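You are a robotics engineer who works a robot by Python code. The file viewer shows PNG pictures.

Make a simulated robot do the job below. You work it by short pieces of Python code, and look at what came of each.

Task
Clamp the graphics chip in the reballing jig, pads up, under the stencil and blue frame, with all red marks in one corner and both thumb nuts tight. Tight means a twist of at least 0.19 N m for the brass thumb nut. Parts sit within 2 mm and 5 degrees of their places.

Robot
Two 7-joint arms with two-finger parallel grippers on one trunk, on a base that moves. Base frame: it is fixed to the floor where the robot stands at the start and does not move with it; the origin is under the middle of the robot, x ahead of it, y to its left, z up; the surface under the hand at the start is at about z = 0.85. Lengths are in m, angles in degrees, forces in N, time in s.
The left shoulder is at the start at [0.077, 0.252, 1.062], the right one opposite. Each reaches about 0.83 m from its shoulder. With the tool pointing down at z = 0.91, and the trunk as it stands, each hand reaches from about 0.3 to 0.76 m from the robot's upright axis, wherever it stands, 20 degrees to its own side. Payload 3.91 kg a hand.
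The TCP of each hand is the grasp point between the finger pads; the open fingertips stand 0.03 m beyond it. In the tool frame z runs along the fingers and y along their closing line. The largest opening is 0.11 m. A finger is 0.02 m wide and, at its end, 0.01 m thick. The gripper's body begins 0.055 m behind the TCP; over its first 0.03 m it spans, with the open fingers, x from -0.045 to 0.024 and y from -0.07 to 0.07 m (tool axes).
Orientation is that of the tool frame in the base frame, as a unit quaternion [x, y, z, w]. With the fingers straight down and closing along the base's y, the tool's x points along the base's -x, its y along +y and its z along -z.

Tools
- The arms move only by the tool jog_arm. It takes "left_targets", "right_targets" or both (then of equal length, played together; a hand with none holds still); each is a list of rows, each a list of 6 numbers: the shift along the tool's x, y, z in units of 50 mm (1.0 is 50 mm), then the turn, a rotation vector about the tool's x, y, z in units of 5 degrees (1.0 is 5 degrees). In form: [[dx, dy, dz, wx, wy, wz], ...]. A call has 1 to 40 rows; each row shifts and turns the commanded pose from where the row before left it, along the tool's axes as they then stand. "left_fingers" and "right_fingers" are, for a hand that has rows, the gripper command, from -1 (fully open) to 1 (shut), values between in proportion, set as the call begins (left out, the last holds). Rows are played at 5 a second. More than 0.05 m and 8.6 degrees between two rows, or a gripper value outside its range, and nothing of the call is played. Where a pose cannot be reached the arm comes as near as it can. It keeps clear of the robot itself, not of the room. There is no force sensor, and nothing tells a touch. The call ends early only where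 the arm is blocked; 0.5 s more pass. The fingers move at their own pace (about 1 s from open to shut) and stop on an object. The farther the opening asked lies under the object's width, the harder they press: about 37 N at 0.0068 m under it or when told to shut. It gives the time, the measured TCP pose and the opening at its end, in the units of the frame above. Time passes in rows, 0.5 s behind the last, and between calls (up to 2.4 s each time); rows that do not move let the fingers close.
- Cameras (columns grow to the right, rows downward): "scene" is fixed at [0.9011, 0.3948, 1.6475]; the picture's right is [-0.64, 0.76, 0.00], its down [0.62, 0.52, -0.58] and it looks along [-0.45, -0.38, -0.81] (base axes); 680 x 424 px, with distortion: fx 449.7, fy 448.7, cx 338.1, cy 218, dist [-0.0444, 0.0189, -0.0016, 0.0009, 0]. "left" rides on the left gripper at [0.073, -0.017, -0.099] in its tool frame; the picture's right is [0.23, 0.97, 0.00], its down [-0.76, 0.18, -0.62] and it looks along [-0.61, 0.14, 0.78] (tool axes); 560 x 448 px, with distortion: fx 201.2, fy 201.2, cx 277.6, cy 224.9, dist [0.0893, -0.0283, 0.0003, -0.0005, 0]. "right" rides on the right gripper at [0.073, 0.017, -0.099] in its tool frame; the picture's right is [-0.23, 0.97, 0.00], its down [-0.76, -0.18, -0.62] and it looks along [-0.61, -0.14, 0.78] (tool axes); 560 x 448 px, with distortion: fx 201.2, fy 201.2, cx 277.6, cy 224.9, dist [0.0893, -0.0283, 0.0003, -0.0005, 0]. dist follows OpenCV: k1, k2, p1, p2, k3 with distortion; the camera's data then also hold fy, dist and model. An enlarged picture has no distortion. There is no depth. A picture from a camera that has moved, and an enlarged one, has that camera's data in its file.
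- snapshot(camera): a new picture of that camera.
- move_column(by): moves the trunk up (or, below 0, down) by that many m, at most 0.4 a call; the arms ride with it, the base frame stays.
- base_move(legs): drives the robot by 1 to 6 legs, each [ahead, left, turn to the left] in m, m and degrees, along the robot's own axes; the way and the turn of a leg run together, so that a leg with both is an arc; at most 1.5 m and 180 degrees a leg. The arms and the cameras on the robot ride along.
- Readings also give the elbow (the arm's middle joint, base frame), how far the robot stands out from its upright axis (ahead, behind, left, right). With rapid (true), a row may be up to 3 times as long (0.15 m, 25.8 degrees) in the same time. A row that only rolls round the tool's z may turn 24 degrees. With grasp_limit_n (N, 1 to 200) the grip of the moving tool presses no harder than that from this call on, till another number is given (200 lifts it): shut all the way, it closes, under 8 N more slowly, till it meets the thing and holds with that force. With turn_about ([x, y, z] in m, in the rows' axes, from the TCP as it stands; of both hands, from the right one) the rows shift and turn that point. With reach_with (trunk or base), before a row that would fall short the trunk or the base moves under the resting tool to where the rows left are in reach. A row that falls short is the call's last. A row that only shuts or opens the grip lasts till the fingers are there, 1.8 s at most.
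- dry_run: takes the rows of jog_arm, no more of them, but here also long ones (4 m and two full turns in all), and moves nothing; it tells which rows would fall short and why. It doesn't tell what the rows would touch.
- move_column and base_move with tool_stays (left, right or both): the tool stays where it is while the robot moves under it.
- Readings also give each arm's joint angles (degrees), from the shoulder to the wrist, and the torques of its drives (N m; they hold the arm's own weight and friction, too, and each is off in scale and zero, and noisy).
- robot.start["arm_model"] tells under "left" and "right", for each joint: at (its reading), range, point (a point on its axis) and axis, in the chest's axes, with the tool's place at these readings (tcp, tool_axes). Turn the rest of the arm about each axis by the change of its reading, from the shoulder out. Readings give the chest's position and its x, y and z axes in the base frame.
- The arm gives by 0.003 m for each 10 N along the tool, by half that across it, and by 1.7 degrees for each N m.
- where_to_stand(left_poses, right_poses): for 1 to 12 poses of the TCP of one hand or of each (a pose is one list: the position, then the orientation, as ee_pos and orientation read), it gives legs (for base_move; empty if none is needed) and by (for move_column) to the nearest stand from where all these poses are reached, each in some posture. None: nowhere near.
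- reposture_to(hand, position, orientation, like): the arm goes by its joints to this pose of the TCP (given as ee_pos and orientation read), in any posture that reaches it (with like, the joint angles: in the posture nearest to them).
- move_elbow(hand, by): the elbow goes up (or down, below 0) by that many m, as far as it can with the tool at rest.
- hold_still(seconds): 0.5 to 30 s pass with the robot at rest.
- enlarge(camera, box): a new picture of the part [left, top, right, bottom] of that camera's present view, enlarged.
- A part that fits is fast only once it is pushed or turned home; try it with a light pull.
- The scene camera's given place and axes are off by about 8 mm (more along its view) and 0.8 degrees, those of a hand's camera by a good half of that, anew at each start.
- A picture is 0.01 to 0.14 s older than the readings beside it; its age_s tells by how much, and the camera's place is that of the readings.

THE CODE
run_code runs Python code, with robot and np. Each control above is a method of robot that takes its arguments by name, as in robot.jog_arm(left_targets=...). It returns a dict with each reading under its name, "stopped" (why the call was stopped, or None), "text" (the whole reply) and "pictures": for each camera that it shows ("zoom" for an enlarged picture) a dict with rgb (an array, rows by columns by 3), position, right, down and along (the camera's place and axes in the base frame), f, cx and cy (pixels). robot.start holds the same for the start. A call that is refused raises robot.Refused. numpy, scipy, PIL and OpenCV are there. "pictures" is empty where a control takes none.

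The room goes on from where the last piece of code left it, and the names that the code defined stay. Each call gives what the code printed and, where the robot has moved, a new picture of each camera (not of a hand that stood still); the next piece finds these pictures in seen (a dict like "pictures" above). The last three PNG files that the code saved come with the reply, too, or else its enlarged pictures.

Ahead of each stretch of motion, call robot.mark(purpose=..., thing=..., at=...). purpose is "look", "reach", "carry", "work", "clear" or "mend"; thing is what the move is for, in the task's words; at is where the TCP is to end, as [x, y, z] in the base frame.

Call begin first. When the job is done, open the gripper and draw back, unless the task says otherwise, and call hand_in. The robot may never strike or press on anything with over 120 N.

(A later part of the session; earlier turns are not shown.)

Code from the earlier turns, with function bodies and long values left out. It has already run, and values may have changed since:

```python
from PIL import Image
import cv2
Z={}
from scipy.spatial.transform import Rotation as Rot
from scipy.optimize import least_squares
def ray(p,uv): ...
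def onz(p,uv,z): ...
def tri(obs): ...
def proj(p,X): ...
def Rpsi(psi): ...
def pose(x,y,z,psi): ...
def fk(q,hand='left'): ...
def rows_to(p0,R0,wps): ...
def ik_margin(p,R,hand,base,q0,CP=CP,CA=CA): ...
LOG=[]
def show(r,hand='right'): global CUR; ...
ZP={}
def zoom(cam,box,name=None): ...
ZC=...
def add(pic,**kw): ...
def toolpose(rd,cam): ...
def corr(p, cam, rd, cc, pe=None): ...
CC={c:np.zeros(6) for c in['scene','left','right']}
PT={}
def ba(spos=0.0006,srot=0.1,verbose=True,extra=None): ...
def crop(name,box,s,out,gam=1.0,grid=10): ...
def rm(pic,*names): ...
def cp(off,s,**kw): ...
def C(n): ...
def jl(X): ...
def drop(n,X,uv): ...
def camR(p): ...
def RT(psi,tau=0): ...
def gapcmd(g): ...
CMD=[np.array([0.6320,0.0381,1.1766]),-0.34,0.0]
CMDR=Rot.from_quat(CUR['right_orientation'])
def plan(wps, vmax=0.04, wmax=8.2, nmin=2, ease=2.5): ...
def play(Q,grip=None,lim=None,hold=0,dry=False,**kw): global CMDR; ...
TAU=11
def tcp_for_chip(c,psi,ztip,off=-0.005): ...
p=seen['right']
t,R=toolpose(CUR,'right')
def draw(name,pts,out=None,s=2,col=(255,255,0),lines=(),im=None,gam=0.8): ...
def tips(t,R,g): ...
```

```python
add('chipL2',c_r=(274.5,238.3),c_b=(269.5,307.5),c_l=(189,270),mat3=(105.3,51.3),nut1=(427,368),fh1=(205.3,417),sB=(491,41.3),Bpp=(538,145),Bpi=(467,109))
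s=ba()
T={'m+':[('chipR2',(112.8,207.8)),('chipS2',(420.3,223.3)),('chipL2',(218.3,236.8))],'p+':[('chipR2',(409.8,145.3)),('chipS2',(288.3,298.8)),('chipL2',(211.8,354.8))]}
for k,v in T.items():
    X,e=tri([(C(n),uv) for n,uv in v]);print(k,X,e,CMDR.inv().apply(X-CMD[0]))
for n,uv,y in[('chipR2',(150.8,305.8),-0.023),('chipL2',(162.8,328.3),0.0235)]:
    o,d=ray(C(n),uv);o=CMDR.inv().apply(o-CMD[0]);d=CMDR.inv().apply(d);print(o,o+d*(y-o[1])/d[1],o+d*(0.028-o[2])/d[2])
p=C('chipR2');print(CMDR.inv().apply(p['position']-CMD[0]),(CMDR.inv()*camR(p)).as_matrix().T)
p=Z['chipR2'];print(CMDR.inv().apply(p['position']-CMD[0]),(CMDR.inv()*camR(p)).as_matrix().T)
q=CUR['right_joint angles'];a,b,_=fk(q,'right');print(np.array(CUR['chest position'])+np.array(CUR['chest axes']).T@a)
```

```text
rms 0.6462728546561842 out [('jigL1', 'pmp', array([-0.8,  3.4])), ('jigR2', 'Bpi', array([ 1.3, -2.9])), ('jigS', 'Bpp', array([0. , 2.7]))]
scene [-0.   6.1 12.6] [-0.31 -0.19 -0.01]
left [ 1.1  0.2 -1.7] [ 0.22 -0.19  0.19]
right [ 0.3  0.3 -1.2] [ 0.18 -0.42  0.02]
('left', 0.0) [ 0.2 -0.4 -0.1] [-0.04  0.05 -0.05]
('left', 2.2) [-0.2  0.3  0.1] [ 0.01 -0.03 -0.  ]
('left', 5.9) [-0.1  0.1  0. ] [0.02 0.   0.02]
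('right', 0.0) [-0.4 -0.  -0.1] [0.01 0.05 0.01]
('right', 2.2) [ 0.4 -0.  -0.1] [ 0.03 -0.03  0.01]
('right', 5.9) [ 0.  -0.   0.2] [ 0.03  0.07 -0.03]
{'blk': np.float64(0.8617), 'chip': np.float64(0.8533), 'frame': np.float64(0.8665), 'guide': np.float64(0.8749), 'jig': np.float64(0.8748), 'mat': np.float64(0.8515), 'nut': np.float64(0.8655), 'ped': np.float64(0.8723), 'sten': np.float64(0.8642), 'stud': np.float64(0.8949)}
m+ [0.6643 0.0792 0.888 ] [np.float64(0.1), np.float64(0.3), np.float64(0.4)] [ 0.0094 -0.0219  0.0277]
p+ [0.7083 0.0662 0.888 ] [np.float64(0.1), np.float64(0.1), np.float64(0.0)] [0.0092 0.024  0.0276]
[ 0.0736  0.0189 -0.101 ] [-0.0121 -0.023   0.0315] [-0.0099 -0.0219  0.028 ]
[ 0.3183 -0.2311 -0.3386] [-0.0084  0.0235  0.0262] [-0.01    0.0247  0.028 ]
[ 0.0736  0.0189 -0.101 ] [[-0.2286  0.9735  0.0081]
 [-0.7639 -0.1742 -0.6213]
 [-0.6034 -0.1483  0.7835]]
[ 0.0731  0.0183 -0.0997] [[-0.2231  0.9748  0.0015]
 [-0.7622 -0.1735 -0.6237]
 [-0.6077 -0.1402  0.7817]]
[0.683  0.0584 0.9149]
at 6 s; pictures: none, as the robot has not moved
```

```python
print(Z['jigL1']['position'],Z['chipL2']['position'],Z['jigL1']['along'],Z['chipL2']['along'],[l['left_ee_pos'] for l in LOG])
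MP=np.array([0.073,0.017,-0.099]);MR=camR(dict(right=[-0.2269,0.9739,0],down=[-0.7607,-0.1772,-0.6245],along=[-0.6082,-0.1417,0.781]))
def tool_of(p):
    R=camR(p)*MR.inv();return p['position']-R.apply(MP),R
def eul(R): return (R*Rot.from_quat([0,1,0,0]).inv()).as_euler('ZYX',degrees=True)
def rep(p=None):
    p=p or CUR['pictures']['right'];t,R=tool_of(p)
    print('  tool by camera',t,eul(R).round(2),'minus cmd mm',((t-CMD[0])*1000).round(2),'reading minus cmd',((np.array(CUR['right_ee_pos'])-CMD[0])*1000).round(2));return t,R
t,R=rep(Z['chipR2']);OFF=t-CMD[0]
CH=np.mean([PT[k] for k in['c_red','c_l','c_b','c_r']],0)
ang=np.mean([np.degrees(np.arctan2(*(PT[b]-PT[a])[1::-1]))-o for a,b,o in[('c_red','c_l',0),('c_r','c_b',0),('c_l','c_b',90),('c_red','c_r',90)]]);print(CH,ang)
g=tcp_for_chip(CH,ang-90,0.8520)-OFF;print(g)
robot.mark(purpose='reach',thing='graphics chip',at=list(map(float,g)))
r=play(plan([(g,ang-90,TAU)],vmax=0.008));rep()
zoom('right',[220,165,340,255],'chipR3');zoom('scene',[222,255,335,325],'chipS3');zoom('left',[70,75,145,135],'chipL3');
```

```text
[0.5298 0.3605 1.3049] [0.5297 0.3607 1.305 ] [ 0.6073  0.1397 -0.782 ] [ 0.6074  0.1396 -0.782 ] [[0.6037, 0.378, 1.2069], [0.6035, 0.3782, 1.2071]]
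  tool by camera [0.6827 0.0588 0.914 ] [-105.97   11.08   -0.02] minus cmd mm [ 1.47 -0.37  0.67] reading minus cmd [ 0.03 -0.67  0.84]
[0.6809 0.0595 0.8533] -16.432344610056116
[0.6791 0.059  0.8827]
t 7.5 stopped None pos [0.6798, 0.0591, 0.8836] psi/tilt [-106.42   10.91   -0.02] gap 0.0444 
  q [135.7, 30.6, -104.8, 111.7, -83.0, 67.8, 5.4] tau [16.67, 0.74, 6.62, -2.2, 0.04, -0.15, 0.12] chest [0.2711, 0.1302, 1.0748]
  rows 7 cmd [0.6791 0.059  0.8827] -106.43 11.0
Traceback (most recent call last):
  File "code23", line 14, in <module>
    r=play(plan([(g,ang-90,TAU)],vmax=0.008));rep()
                                              ~~~^^
  File "code23", line 7, in rep
    p=p or CUR['pictures']['right'];t,R=tool_of(p)
           ~~~~~~~~~~~~~~~^^^^^^^^^
KeyError: 'right'
at 8 s; pictures: scene, right
```

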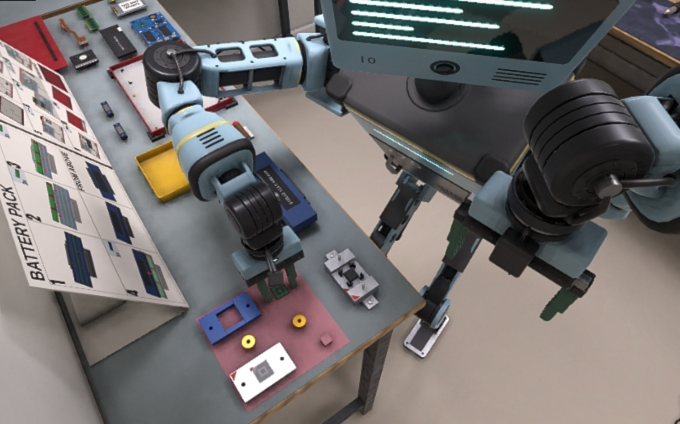

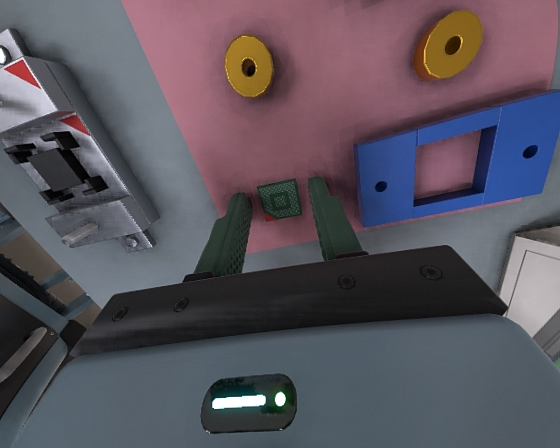

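```python
def rep(p=None):
    p=p or robot.snapshot(camera='right')['pictures']['right'];t,R=tool_of(p)
    print('  tool by camera',t,eul(R).round(2),'minus cmd mm',((t-CMD[0])*1000).round(2),'reading minus cmd',((np.array(CUR['right_ee_pos'])-CMD[0])*1000).round(2));return t,R
t,R=rep(seen['right'])
zoom('right',[220,165,340,255],'chipR3');zoom('scene',[222,255,335,325],'chipS3');zoom('left',[70,75,145,135],'chipL3');
```

```text
tool by camera [0.6795 0.059  0.8837] [-106.35   10.97    0.03] minus cmd mm [ 0.33 -0.06  1.02] reading minus cmd [0.67 0.06 0.91]
at 8 s; pictures: 048_zoom.png, 049_zoom.png, 050_zoom.png
```

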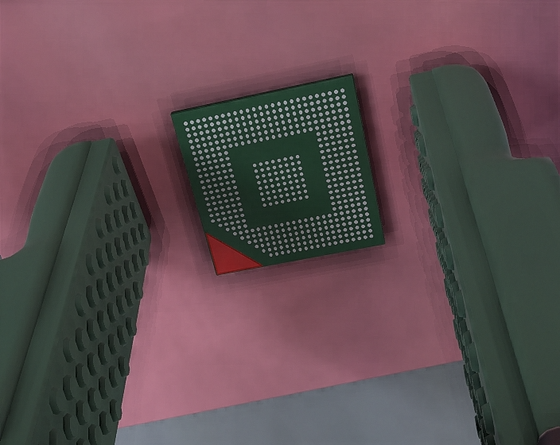

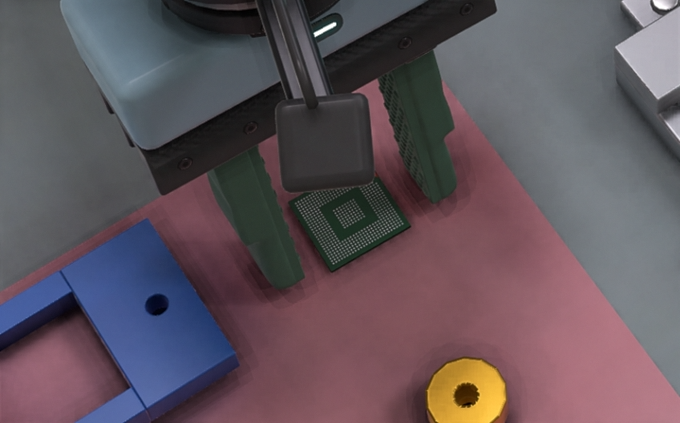

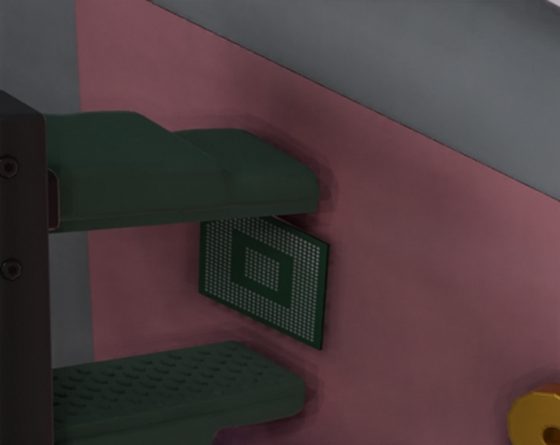

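```python
from scipy import ndimage as ndi
def chip_pose(p,corners,pitch=0.001,show_=False):
    # corners: pixels of red, l, b, r corners. chip frame: x red->l, y red->r, z up; origin at top centre
    H=cv2.getPerspectiveTransform(np.float32([[-14.5,-14.5],[14.5,-14.5],[14.5,14.5],[-14.5,14.5]]),np.float32(corners))
    im=p['rgb'][...,2].astype(float);g=ndi.gaussian_filter(im,0.8)-ndi.gaussian_filter(im,2.5)
    mx=(g==ndi.maximum_filter(g,3))&(g>3);ys,xs=np.nonzero(mx);ok=(xs>1)&(ys>1)&(xs<im.shape[1]-2)&(ys<im.shape[0]-2);xs,ys=xs[ok],ys[ok]
    dx=0.5*(g[ys,xs-1]-g[ys,xs+1])/(g[ys,xs-1]-2*g[ys,xs]+g[ys,xs+1]);dy=0.5*(g[ys-1,xs]-g[ys+1,xs])/(g[ys-1,xs]-2*g[ys,xs]+g[ys+1,xs])
    uv=np.c_[xs+dx,ys+dy]
    for it in range(4):
        q=cv2.perspectiveTransform(uv[None],np.linalg.inv(H))[0];qi=np.floor(q)+0.5
        ok=(np.abs(qi).max(1)<13)&(np.abs(q-qi).max(1)<(0.45 if it==0 else 0.2))&(qi.sum(1)>-17.5)
        H,_=cv2.findHomography(qi[ok],uv[ok],0)
    K=np.array([[p['f'],0,p['cx']],[0,p['f'],p['cy']],[0,0,1]]);X=np.c_[qi[ok]*pitch,np.zeros(ok.sum())]
    _,rv,tv=cv2.solvePnP(X,uv[ok],K,None,flags=cv2.SOLVEPNP_ITERATIVE)
    e=cv2.projectPoints(X,rv,tv,K,None)[0][:,0]-uv[ok]
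    Rc=camR(p);print('  pads',ok.sum(),'rms',np.sqrt((e**2).mean()).round(2))
    return p['position']+Rc.apply(tv[:,0]),Rc*Rot.from_rotvec(rv[:,0])
def CM(name): # mount-corrected, pose as given
    return corr(Z[name],ZC[name],ZP[name],CC[ZC[name]])
for n,c in[('chipR2',[(222.5,279.5),(366,253),(339.5,106.5),(186,138.5)]),('chipR3',[(216.5,275),(385,244),(354,74.5),(171,113)])]:
    X,Rr=chip_pose(CM(n),c);t,R=tool_of(Z[n]);print(n,X,Rr.as_euler('ZYX',degrees=True).round(2),'in tool',R.inv().apply(X-t)*1000,'low corner above chip top',((t+R.apply([-0.01,0,0.03]))[2]-X[2])*1000)
X,Rr=chip_pose(CM('chip'),[(314.5,102.5),(169.5,185),(250,311),(395.5,227)]);print(X,Rr.as_euler('ZYX',degrees=True))
crop('chipL3',[180,130,360,440],3,'a.png',0.55);crop('chipR3',[60,50,460,300],2.5,'b.png',0.6);
```

```text
pads 508 rms 0.07
chipR2 [0.6807 0.0595 0.853 ] [-16.46   0.01   0.21] in tool [-11.6167  -2.0892  59.96  ] low corner above chip top 29.711663630407557
  pads 508 rms 0.08
chipR3 [0.6794 0.0595 0.8529] [-16.47   0.     0.19] in tool [-5.4175 -0.2163 30.3686] low corner above chip top -0.5100809165238251
  pads 508 rms 0.09
[0.6807 0.059  0.853 ] [-16.4432  -0.2297   0.2126]
at 8 s; pictures: a.png, b.png
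```

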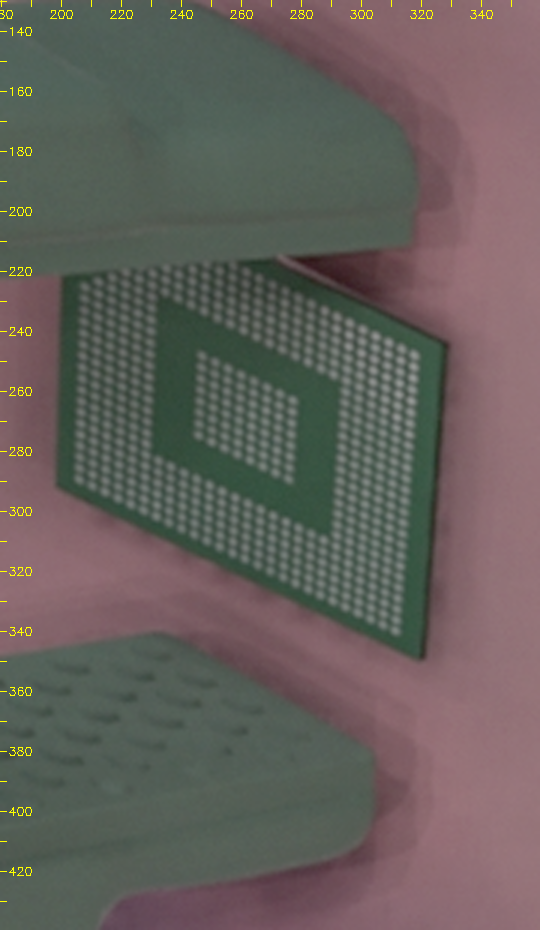

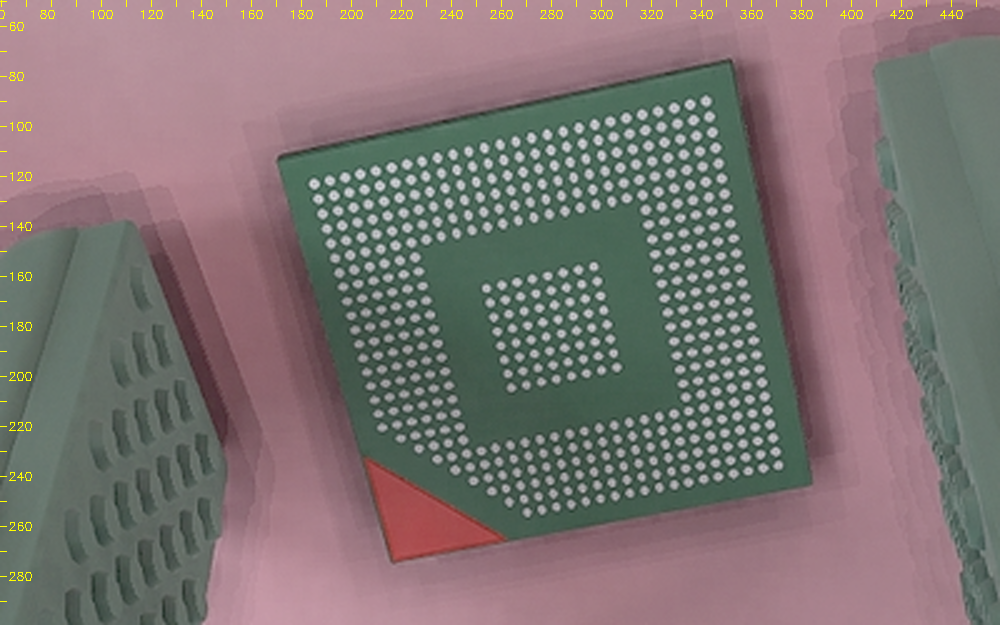

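```python
g=CMD[0]+[0,0,-0.0016]
robot.mark(purpose='reach',thing='graphics chip',at=list(map(float,g)))
r=play(plan([(g,CMD[1],TAU)],vmax=0.008));rep()
zoom('right',[220,165,340,255],'chipR4')
n='chipR4';c=[(216.5,279),(387,248),(355,76.5),(170,115)]
X,Rr=chip_pose(CM(n),c);t,R=tool_of(Z[n]);print(n,X,Rr.as_euler('ZYX',degrees=True).round(2),'in tool',R.inv().apply(X-t)*1000,'low corner above chip top',((t+R.apply([-0.01,0,0.03]))[2]-X[2])*1000)
crop('chipR4',[60,50,460,300],2.5,'b.png',0.6);
```

```text
t 8.1 stopped None pos [0.6795, 0.0581, 0.8827] psi/tilt [-106.59   10.9    -0.03] gap 0.0444 
  q [135.6, 30.6, -104.8, 111.7, -83.1, 67.7, 5.5] tau [15.95, -1.12, 6.52, -2.75, 0.03, -0.24, 0.04] chest [0.2712, 0.1302, 1.0748]
  rows 2 cmd [0.6791 0.059  0.8811] -106.43 11.0
  tool by camera [0.6806 0.0592 0.8819] [-106.42   10.89    0.07] minus cmd mm [1.5  0.11 0.78] reading minus cmd [ 0.37 -0.94  1.61]
  pads 288 rms 0.53
chipR4 [0.6817 0.0604 0.8553] [-17.04  -6.3    2.48] in tool [-3.5355  0.6183 26.3497] low corner above chip top -4.806839826733689
at 8 s; pictures: scene, b.png
```

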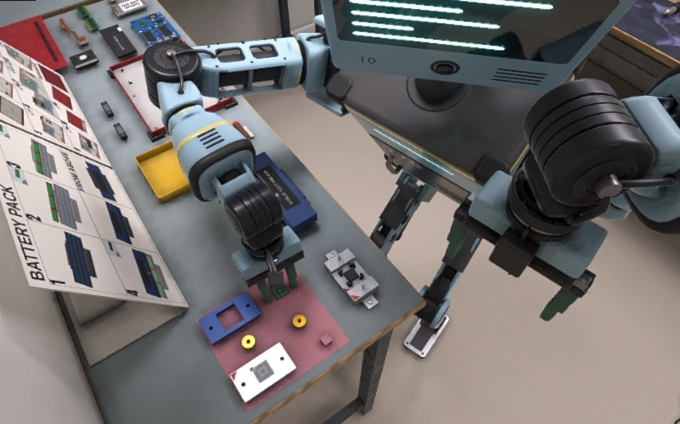

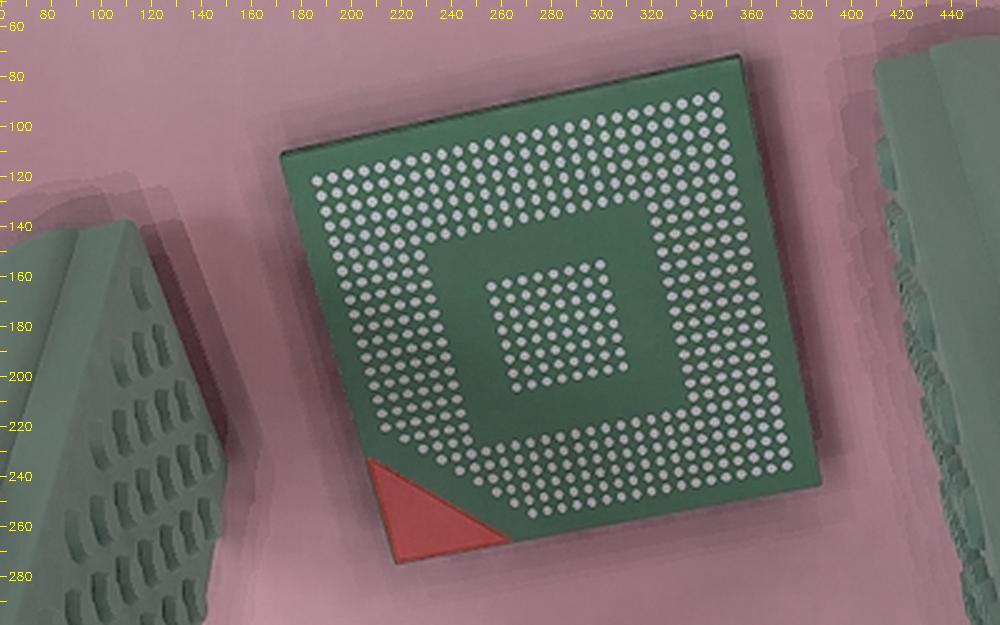

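```python
def find_chip(n,c,search=6):
    # try shifts of the guess, keep the fit with the most pads
    import io,contextlib
    best=None
    for dx in range(-search,search+1,2):
        for dy in range(-search,search+1,2):
            b=io.StringIO()
            try:
                with contextlib.redirect_stdout(b): X,Rr=chip_pose(CM(n),np.array(c)+[dx,dy])
            except Exception: continue
            w=b.getvalue().split();k=int(w[1])-200*float(w[3])
            if best is None or k>best[0]:best=(k,X,Rr,b.getvalue())
    _,X,Rr,msg=best;print(msg,end='')
    if ZC[n]=='right':
        t,R=tool_of(Z[n]);print(n,X,Rr.as_euler('ZYX',degrees=True).round(2),'in tool',R.inv().apply(X-t)*1000,'chip - tool (base)',(X-t)*1000,'low corner above chip top',round(((t+R.apply([-0.01,0,0.03]))[2]-X[2])*1000,2))
    else: print(n,X,Rr.as_euler('ZYX',degrees=True).round(2))
    return X,Rr
find_chip('chipR3',[(216.5,275),(385,244),(354,74.5),(171,113)],0);
find_chip('chipR4',[(217.5,275.5),(388,243),(355.5,72.5),(171.5,111)],2);
```

```text
pads 508 rms 0.08
chipR3 [0.6794 0.0595 0.8529] [-16.47   0.     0.19] in tool [-5.4175 -0.2163 30.3686] chip - tool (base) [ -0.0623   0.4983 -30.8447] low corner above chip top -0.51
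  pads 508 rms 0.08
chipR4 [0.6813 0.0601 0.8528] [-16.52  -0.06   0.14] in tool [-4.4543  0.3763 28.7871] chip - tool (base) [  0.6958   0.9058 -29.1097] low corner above chip top -2.24
at 8 s; pictures: none, as the robot has not moved
```

```python
g=CMD[0]+[0,0,-0.0008]+Rpsi(CMD[1]).apply([-0.0005,0.0006,0])
robot.mark(purpose='reach',thing='graphics chip',at=list(map(float,g)))
r=play(plan([(g,CMD[1],TAU)],vmax=0.008),grip=gapcmd(0.035),lim=7);rep()
zoom('right',[220,165,340,255],'chipR5')
find_chip('chipR5',[(215,273),(386,240),(353,69),(169,108)],6);
crop('chipR5',[60,50,460,300],2.5,'b.png',0.6);
```

```text
t 9.1 stopped None pos [0.6799, 0.0577, 0.8826] psi/tilt [-106.42   10.91   -0.02] gap 0.0338 
  q [135.5, 30.7, -104.8, 111.6, -83.1, 67.6, 5.2] tau [15.19, 1.26, 5.57, -2.62, -0.04, 0.08, 0.02] chest [0.2711, 0.1304, 1.0748]
  rows 2 cmd [0.6796 0.0584 0.8803] -106.43 11.0
  tool by camera [0.6811 0.0589 0.8817] [-106.36   10.96    0.06] minus cmd mm [1.53 0.46 1.43] reading minus cmd [ 0.33 -0.69  2.31]
  pads 508 rms 0.08
chipR5 [0.6817 0.0598 0.853 ] [-16.48  -0.06   0.16] in tool [-4.3709  0.2351 28.4387] chip - tool (base) [  0.5683   0.9941 -28.7508] low corner above chip top -2.6
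at 9 s; pictures: scene, right, b.png
```

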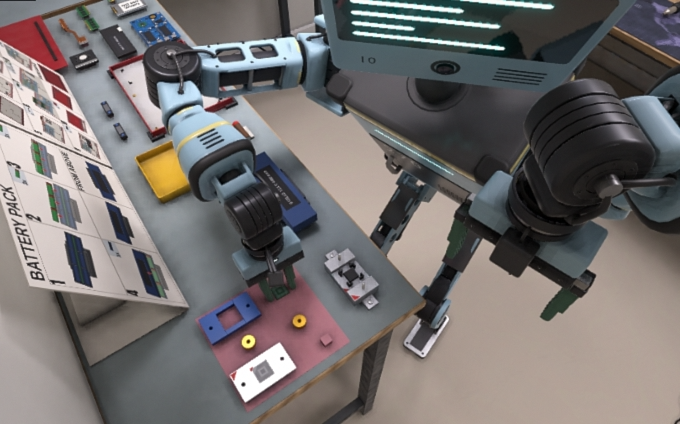

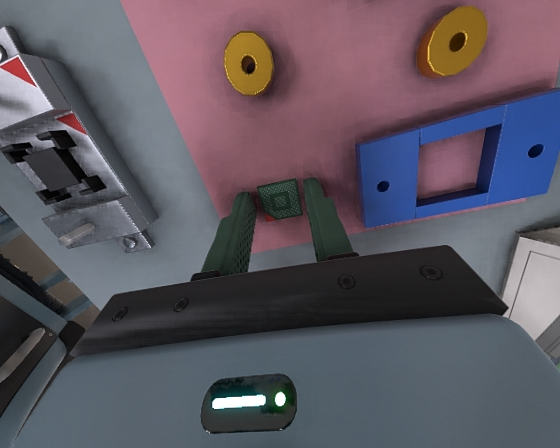

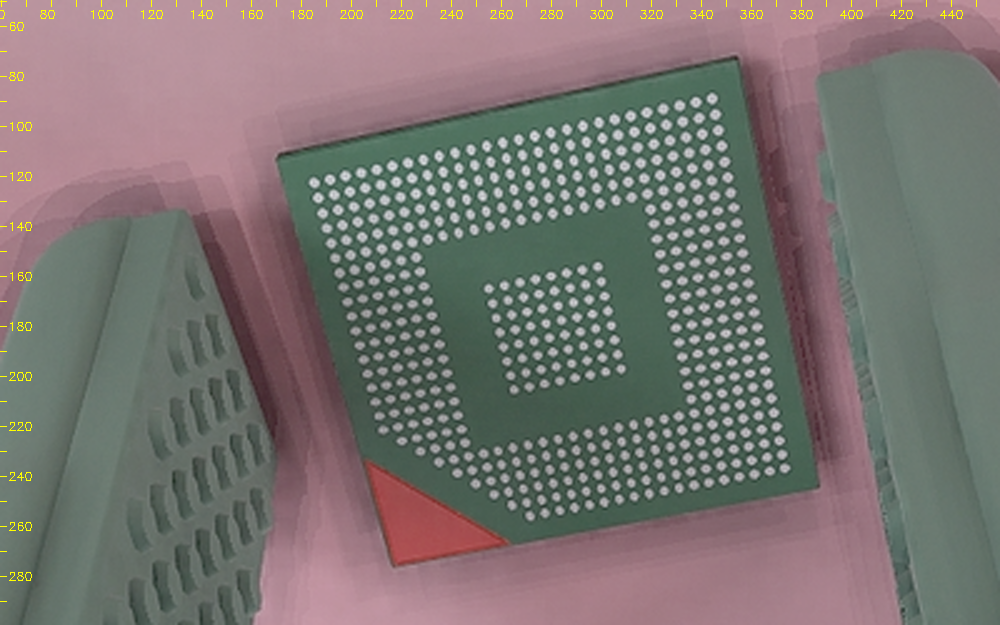

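```python
robot.mark(purpose='reach',thing='graphics chip',at=list(map(float,CMD[0])))
r=robot.jog_arm(right_targets=[[0]*6],right_fingers=1,grasp_limit_n=7);show(r);rep()
zoom('right',[220,165,340,255],'chipR6')
find_chip('chipR6',[(215,275),(386,244),(353,72),(169,111)],6);
crop('chipR6',[60,50,460,300],2.5,'b.png',0.6);
```

```text
t 9.9 stopped None pos [0.6806, 0.0585, 0.8809] psi/tilt [-106.42   11.      0.05] gap 0.0283 
  q [135.5, 30.8, -104.8, 111.7, -83.2, 67.6, 5.2] tau [15.86, -0.12, 5.5, -2.66, -0.04, -0.08, 0.03] chest [0.271, 0.1303, 1.0748]
  tool by camera [0.6792 0.0577 0.882 ] [-106.49   11.      0.02] minus cmd mm [-0.32 -0.67  1.7 ] reading minus cmd [1.03 0.11 0.61]
  pads 508 rms 0.08
chipR6 [0.6791 0.0593 0.8532] [-16.61  -0.04   0.04] in tool [-4.0774 -0.5589 28.5532] chip - tool (base) [ -0.1177   1.5439 -28.8067] low corner above chip top -2.55
at 10 s; pictures: scene, right, b.png
```

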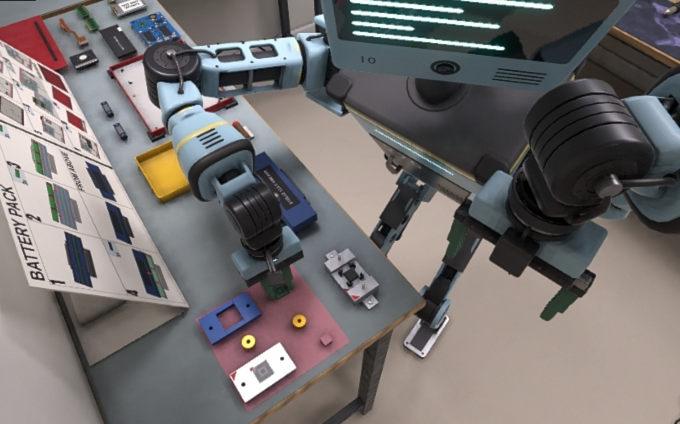

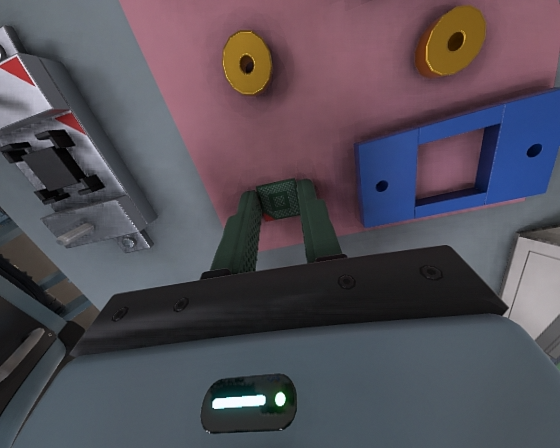

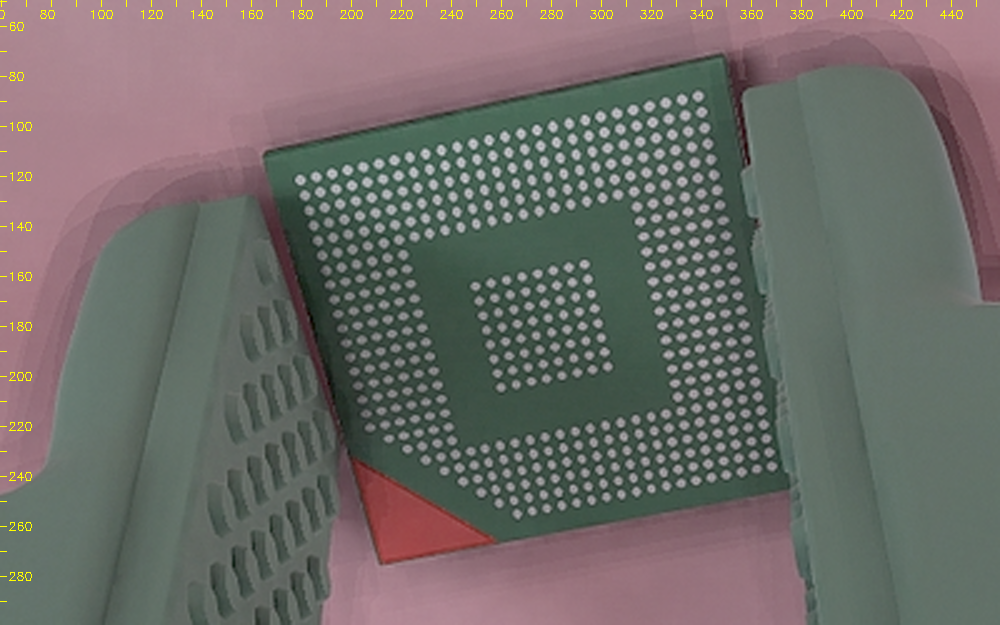

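```python
g=CMD[0]+[0,0,0.015]
robot.mark(purpose='carry',thing='graphics chip',at=list(map(float,g)))
r=play(plan([(g,CMD[1],TAU)],vmax=0.008));rep()
zoom('right',[220,165,340,255],'chipR7')
CIN=[(212,275),(382,243),(349,72),(165,110)]
X,Rr=find_chip('chipR7',CIN,2);
```

```text
t 11.3 stopped None pos [0.6803, 0.0577, 0.8962] psi/tilt [-106.41   11.09    0.12] gap 0.0286 
  q [137.1, 30.9, -103.9, 111.6, -81.3, 68.8, 4.8] tau [16.27, -0.35, 6.2, -2.24, 0.12, -0.23, 0.02] chest [0.2711, 0.1301, 1.0726]
  rows 5 cmd [0.6796 0.0584 0.8953] -106.43 11.0
  tool by camera [0.6805 0.0582 0.8966] [-106.44   11.      0.14] minus cmd mm [ 0.94 -0.15  1.36] reading minus cmd [ 0.73 -0.69  0.91]
  pads 508 rms 0.08
chipR7 [0.6805 0.0598 0.8678] [-16.58  -0.15   0.04] in tool [-4.0782 -0.5502 28.5536] chip - tool (base) [ -0.049    1.5233 -28.8083] low corner above chip top -2.55
at 11 s; pictures: scene, right, 065_zoom.png
```

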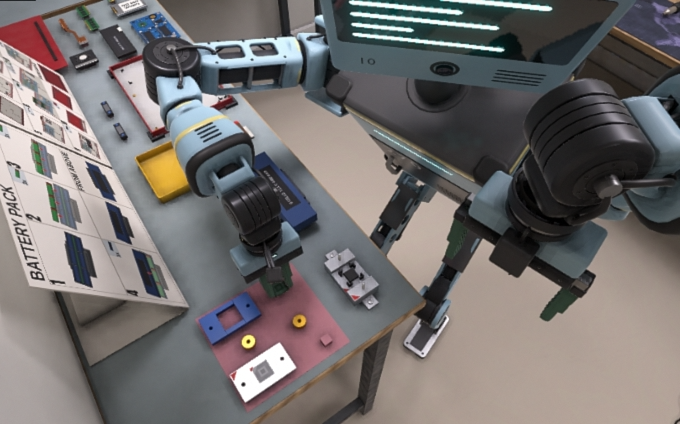

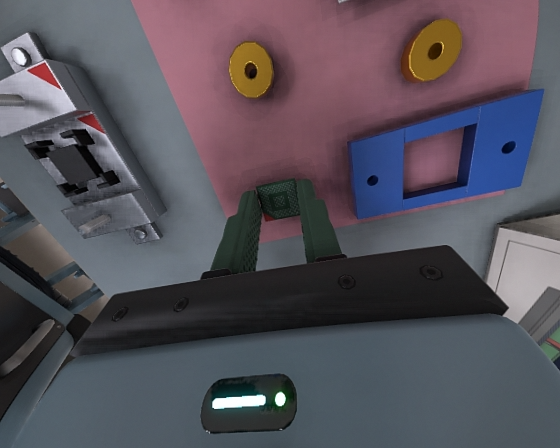

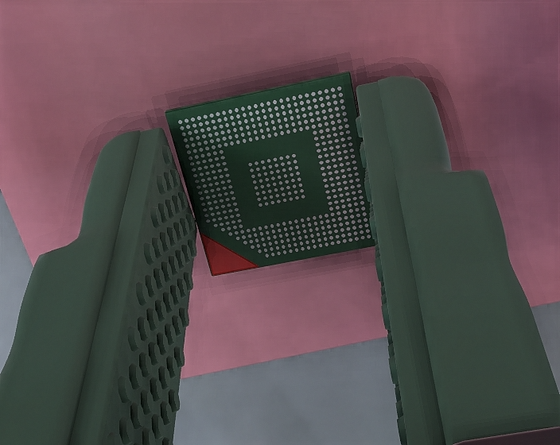

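```python
CT=np.array([-4.078,-0.55,28.554])/1000
OFF=np.array([0.0007,-0.0003,0.001])
JC=(PT['sA']+PT['sB'])/2;U=(PT['sB']-PT['sA']);U/=np.linalg.norm(U);XP=np.array([U[1],-U[0],0]);JA=np.degrees(np.arctan2(U[1],U[0]));print(JC,JA)
psi=JA+0.14
h=np.array([JC[0],JC[1],0.8749+0.012])-RT(psi,TAU).apply(CT)-OFF
Q=plan([(CMD[0]+[-0.003,0.002,0.045],-85,TAU),(np.array([0.62,0.11,0.965]),0,TAU),(h+[0.002,0,0.032],66,TAU),(h,psi,TAU)])
print(Q.round(3));play(Q,dry=True)
```

```text
[0.5735 0.1472 0.8949] 75.78395123399822
[[   0.679    0.058    0.899 -104.819   11.   ]
 [   0.679    0.059    0.912  -99.977   11.   ]
 [   0.678    0.059    0.931  -91.908   11.   ]
 [   0.676    0.061    0.941  -83.84    11.   ]
 [   0.674    0.063    0.946  -75.771   11.   ]
 [   0.67     0.066    0.95   -67.702   11.   ]
 [   0.665    0.07     0.953  -59.633   11.   ]
 [   0.66     0.074    0.956  -51.564   11.   ]
 [   0.654    0.08     0.959  -43.495   11.   ]
 [   0.648    0.085    0.961  -35.426   11.   ]
 [   0.641    0.091    0.963  -27.357   11.   ]
 [   0.635    0.097    0.964  -19.289   11.   ]
 [   0.628    0.103    0.965  -11.22    11.   ]
 [   0.622    0.108    0.965   -3.151   11.   ]
 [   0.617    0.113    0.965    4.918   11.   ]
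 [   0.61     0.119    0.964   12.987   11.   ]
 [   0.604    0.125    0.964   21.056   11.   ]
 [   0.597    0.131    0.962   29.125   11.   ]
 [   0.591    0.137    0.96    37.193   11.   ]
 [   0.585    0.143    0.957   45.262   11.   ]
 [   0.58     0.146    0.954   53.331   11.   ]
 [   0.576    0.149    0.95    61.4     11.   ]
 [   0.574    0.149    0.94    69.469   11.   ]
 [   0.573    0.149    0.921   74.31    11.   ]
 [   0.573    0.149    0.915   75.924   11.   ]]
25 every row is in reach
at 11 s; pictures: scene
```

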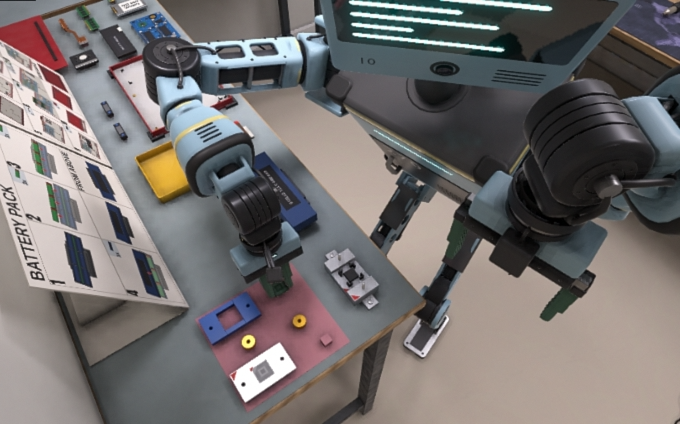

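```python
robot.mark(purpose='carry',thing='graphics chip',at=list(map(float,h)))
r=play(Q);rep()
zoom('right',[220,165,340,255],'chipR8')
X,Rr=find_chip('chipR8',CIN,2)
zoom('right',[185,95,375,275],'jigR8');zoom('scene',[295,235,408,310],'jigS8');
```

```text
t 16.8 stopped None pos [0.5749, 0.148, 0.9154] psi/tilt [75.9  11.06  0.19] gap 0.0285 
  q [127.9, 5.3, -89.0, 107.6, -78.9, 99.6, -153.4] tau [15.34, 1.39, 6.51, -1.86, 0.07, 0.11, 0.06] chest [0.2708, 0.1307, 1.0762]
  rows 25 cmd [0.5726 0.149  0.9147] 75.92 11.0
  tool by camera [0.5731 0.1474 0.9153] [76.02 11.27  0.2 ] minus cmd mm [ 0.47 -1.67  0.58] reading minus cmd [ 2.28 -1.02  0.69]
  pads 508 rms 0.08
chipR8 [0.5732 0.1458 0.8865] [165.85  -0.18   0.31] in tool [-4.1244 -0.5465 28.5484] chip - tool (base) [  0.0641  -1.5993 -28.8055] low corner above chip top -2.57
at 17 s; pictures: scene, right, 071_zoom.png, 072_zoom.png, 073_zoom.png
```

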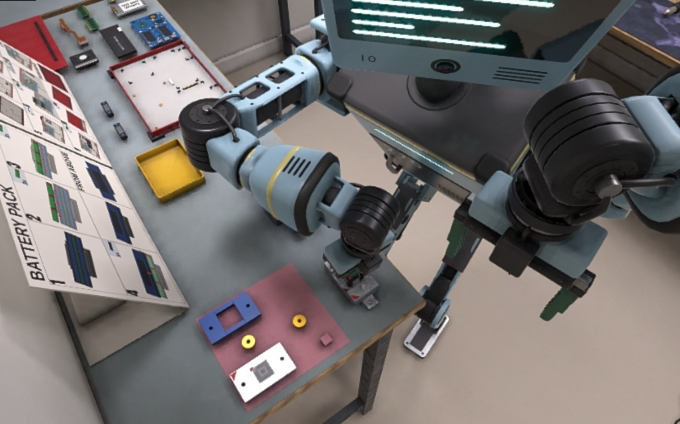

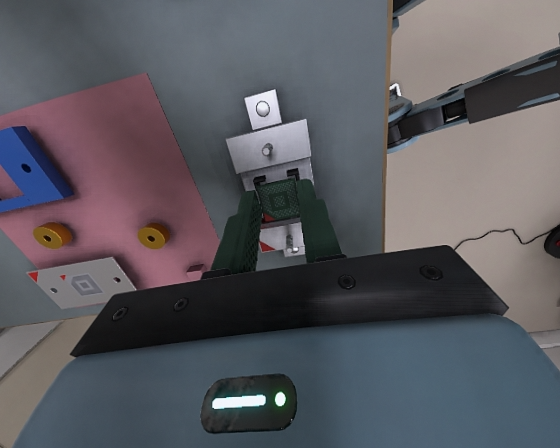

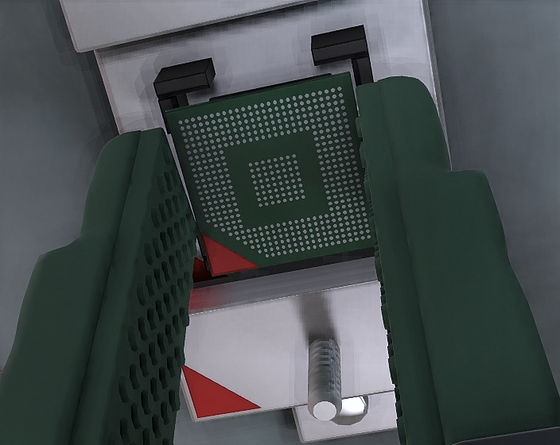

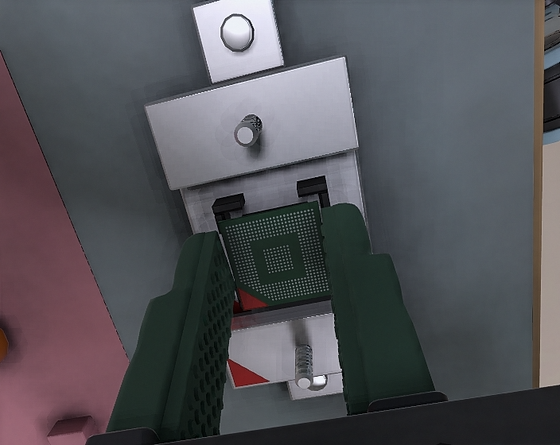

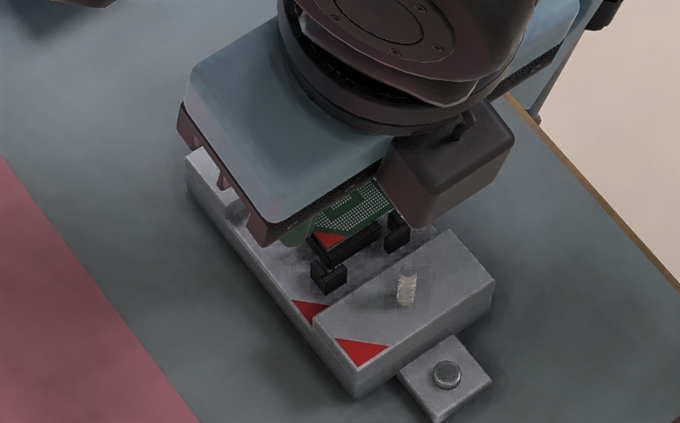

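```python
zoom('right',[220,112,320,192],'jigR8b')
crop('jigR8b',[20,20,550,420],2,'a.png',0.7,20);crop('chipR8',[140,15,420,130],4,'b.png',0.55);crop('chipR8',[170,300,420,440],4,'c.png',0.8);
```

```text
at 17 s; pictures: a.png, b.png, c.png
```

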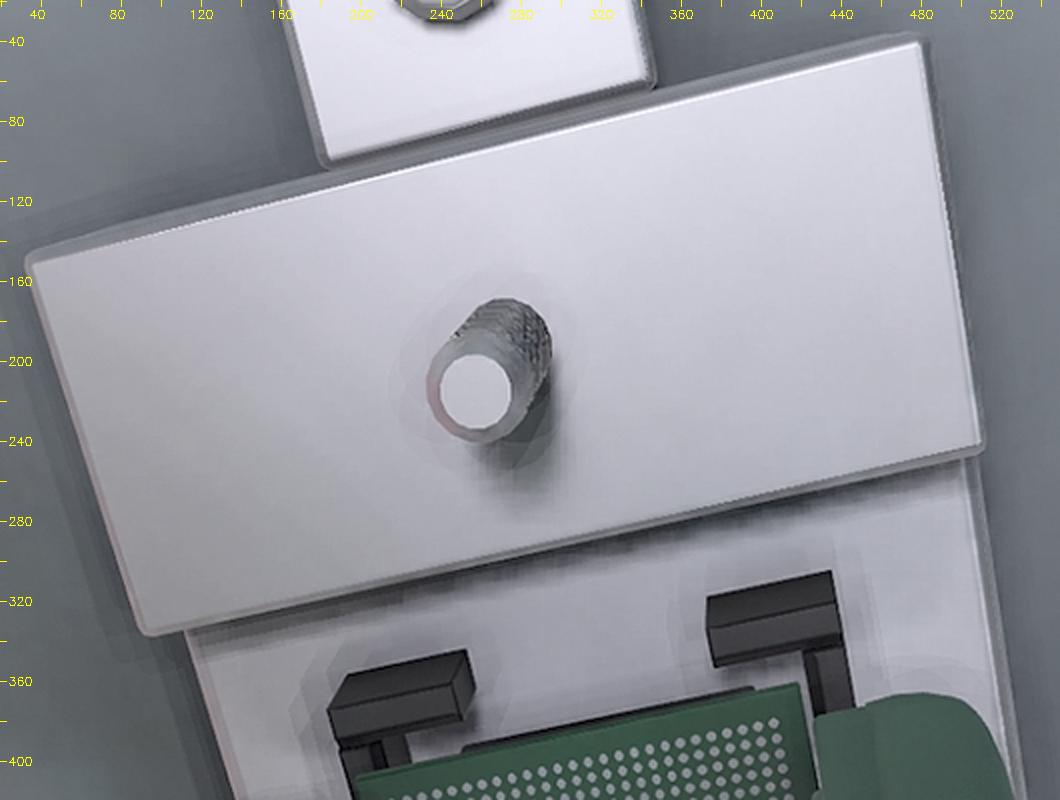

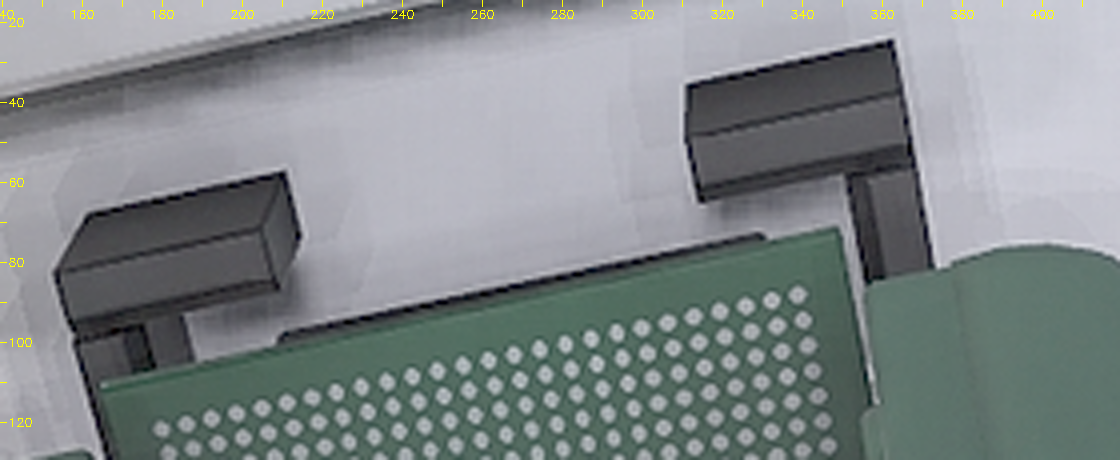

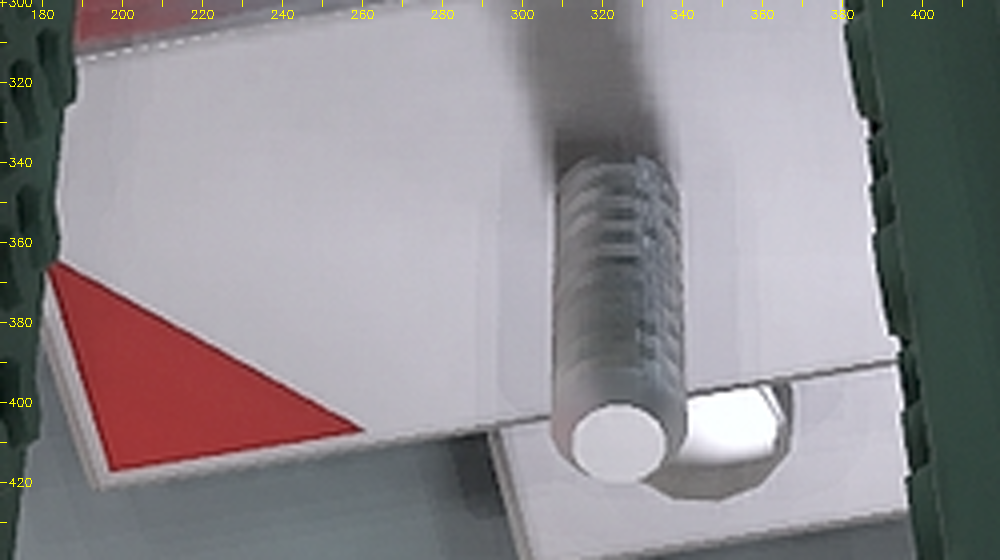

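```python
def fit_rigid(obs,x0,tilt_sig=0.15,free=None,verbose=True):
    # obs: (camera dict, model point [m], uv, sigma). returns origin and rotation
    def pr(x): return x[:3],Rot.from_euler('ZYX',x[3:6],degrees=True)
    def f(x):
        o,R=pr(x);return np.r_[np.concatenate([(proj(p,o+R.apply(X))[0]-uv)/sg for p,X,uv,sg in obs]),x[4:6]/tilt_sig]
    s=least_squares(f,np.r_[x0,0,0],x_scale=[1e-3]*3+[1]*3)
    if verbose: print('  fit',s.x,'res',s.fun[:-2].round(1),'sd mm',(np.sqrt(np.diag(np.linalg.inv(s.jac.T@s.jac)))[:3]*1000).round(2))
    return pr(s.x)
# jig frame: x along studs A->B, y = -XP
JM=dict(sA=(-38,0,20),sB=(38,0,20),Apo=(-49.1,-27.9,0),Amo=(-49.1,27.9,0),Ami=(-25.8,27.9,0),Api=(-25.8,-27.9,0),Bpp=(49.1,-27.9,0),Bmp=(49.1,27.9,0),Bmi=(25.8,27.9,0),Bpi=(25.8,-27.9,0),gpm=(-17.7,-17.7,0),gmm=(-17.7,17.7,0),gpm2=(-17.7,-8.8,0),gmm2=(-17.7,8.8,0),gpp=(17.7,-17.7,0),gmp=(17.7,17.7,0))
JM={k:np.array(v)/1000 for k,v in JM.items()}
def ob(n,M,d,sg=0.5): return [(CM(n),M[k],np.array(uv),sg) for k,uv in d.items()]
o8=ob('jigR8b',JM,cp((20,20),2,sA=(476,391)),0.3)+ob('jigR8b',JM,cp((20,20),2,Apo=(33,265),Amo=(919,43),Ami=(978,443),Api=(147,629)),1)+ob('chipR8',JM,cp((140,15),4,gpm=(55,273),gpm2=(262,227),gmm=(901,92),gmm2=(688,138)),0.5)+ob('chipR8',JM,cp((170,300),4,sB=(619,443)),0.3)+ob('chipR8',JM,cp((170,300),4,Bpp=(103,482)),1)
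for ts in(0.15,5):
    jo,jR=fit_rigid(o8,[JC[0],JC[1],0.8749,JA],ts)
    print('chip in jig mm',jR.inv().apply(X-jo)*1000,(jR.inv()*Rr).as_euler('ZYX',degrees=True))
print(jR.inv().apply(onz(CM('chipR8'),(157,95),jo[2])-jo)*1000)
for uv in[(704,202),(705,188),(846,175),(865,175)]: print(jR.inv().apply(onz(CM('chipR8'),(140+uv[0]/4-.5,15+uv[1]/4-.5),jo[2])-jo)*1000)
```

```text
fit [ 0.5734  0.1469  0.8746 75.5183  0.3264 -0.0052] res [ 0.  -0.4  1.7 -1.2 -2.   1.3 -2.9  0.3  1.5 -1.7 -0.6 -0.3  0.2  0.5  1.7 -0.4 -1.4 -0.   0.5  1.3  0.6 -0.2] sd mm [0.04 0.04 0.12]
chip in jig mm [-1.2038 -0.0053 11.8481] [90.333  -0.1872 -0.0213]
  fit [ 0.5734  0.1468  0.8747 75.5001  0.5118 -0.0174] res [ 0.2  0.5  1.1 -1.6 -1.6  0.8 -2.6  0.1  1.2 -1.9 -0.9 -0.5  0.   0.2  1.9 -0.7 -1.3 -0.3  0.6  1.2  0.5 -0.6] sd mm [0.04 0.04 0.12]
chip in jig mm [-1.1809 -0.0197 11.7357] [90.3517 -0.1982 -0.2069]
[-15.4952 -17.6242  -0.1438]
[-14.9573   9.0134  -0.1309]
[-15.5049   9.164   -0.1357]
[-14.845   14.8166  -0.1281]
[-14.6871  15.563   -0.1265]
at 17 s; pictures: none, as the robot has not moved
```

```python
g=CMD[0]+U*0.0012+[0,0,-0.0083]
robot.mark(purpose='carry',thing='graphics chip',at=list(map(float,g)))
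r=play(plan([(g,CMD[1]-0.33,TAU)],vmax=0.005));rep()
zoom('right',[220,165,340,265],'chipR9');zoom('right',[215,105,325,195],'jigR9')
def rezoom(uv,a,b):
    pa,pb=Z[a],Z[b];uv=np.array(uv,float);return (uv-[pa['cx'],pa['cy']])/pa['f']*pb['f']+[pb['cx'],pb['cy']]
X,Rr=find_chip('chipR9',rezoom(CIN,'chipR8','chipR9'),2)
crop('jigR9',[20,20,550,420],2,'a.png',0.7,20);crop('chipR9',[140,15,420,130],4,'b.png',0.55);crop('chipR9',[170,230,420,440],4,'c.png',0.7);
```

```text
t 17.8 stopped None pos [0.5736, 0.1492, 0.9064] psi/tilt [75.9  11.06  0.19] gap 0.0285 
  q [127.1, 5.1, -89.7, 107.5, -79.8, 99.1, -153.3] tau [15.73, 0.22, 6.79, -2.2, 0.15, 0.22, 0.04] chest [0.2709, 0.1306, 1.0762]
  rows 5 cmd [0.5729 0.1502 0.9064] 75.59 11.0
  tool by camera [0.5732 0.1482 0.9062] [75.92 11.11  0.25] minus cmd mm [ 0.34 -1.95 -0.19] reading minus cmd [ 0.69 -0.98 -0.01]
  pads 508 rms 0.07
chipR9 [0.5733 0.1467 0.8774] [165.74  -0.23   0.17] in tool [-4.1249 -0.5468 28.5296] chip - tool (base) [  0.0555  -1.509  -28.7919] low corner above chip top -2.57
at 18 s; pictures: scene, right, a.png, b.png, c.png
```

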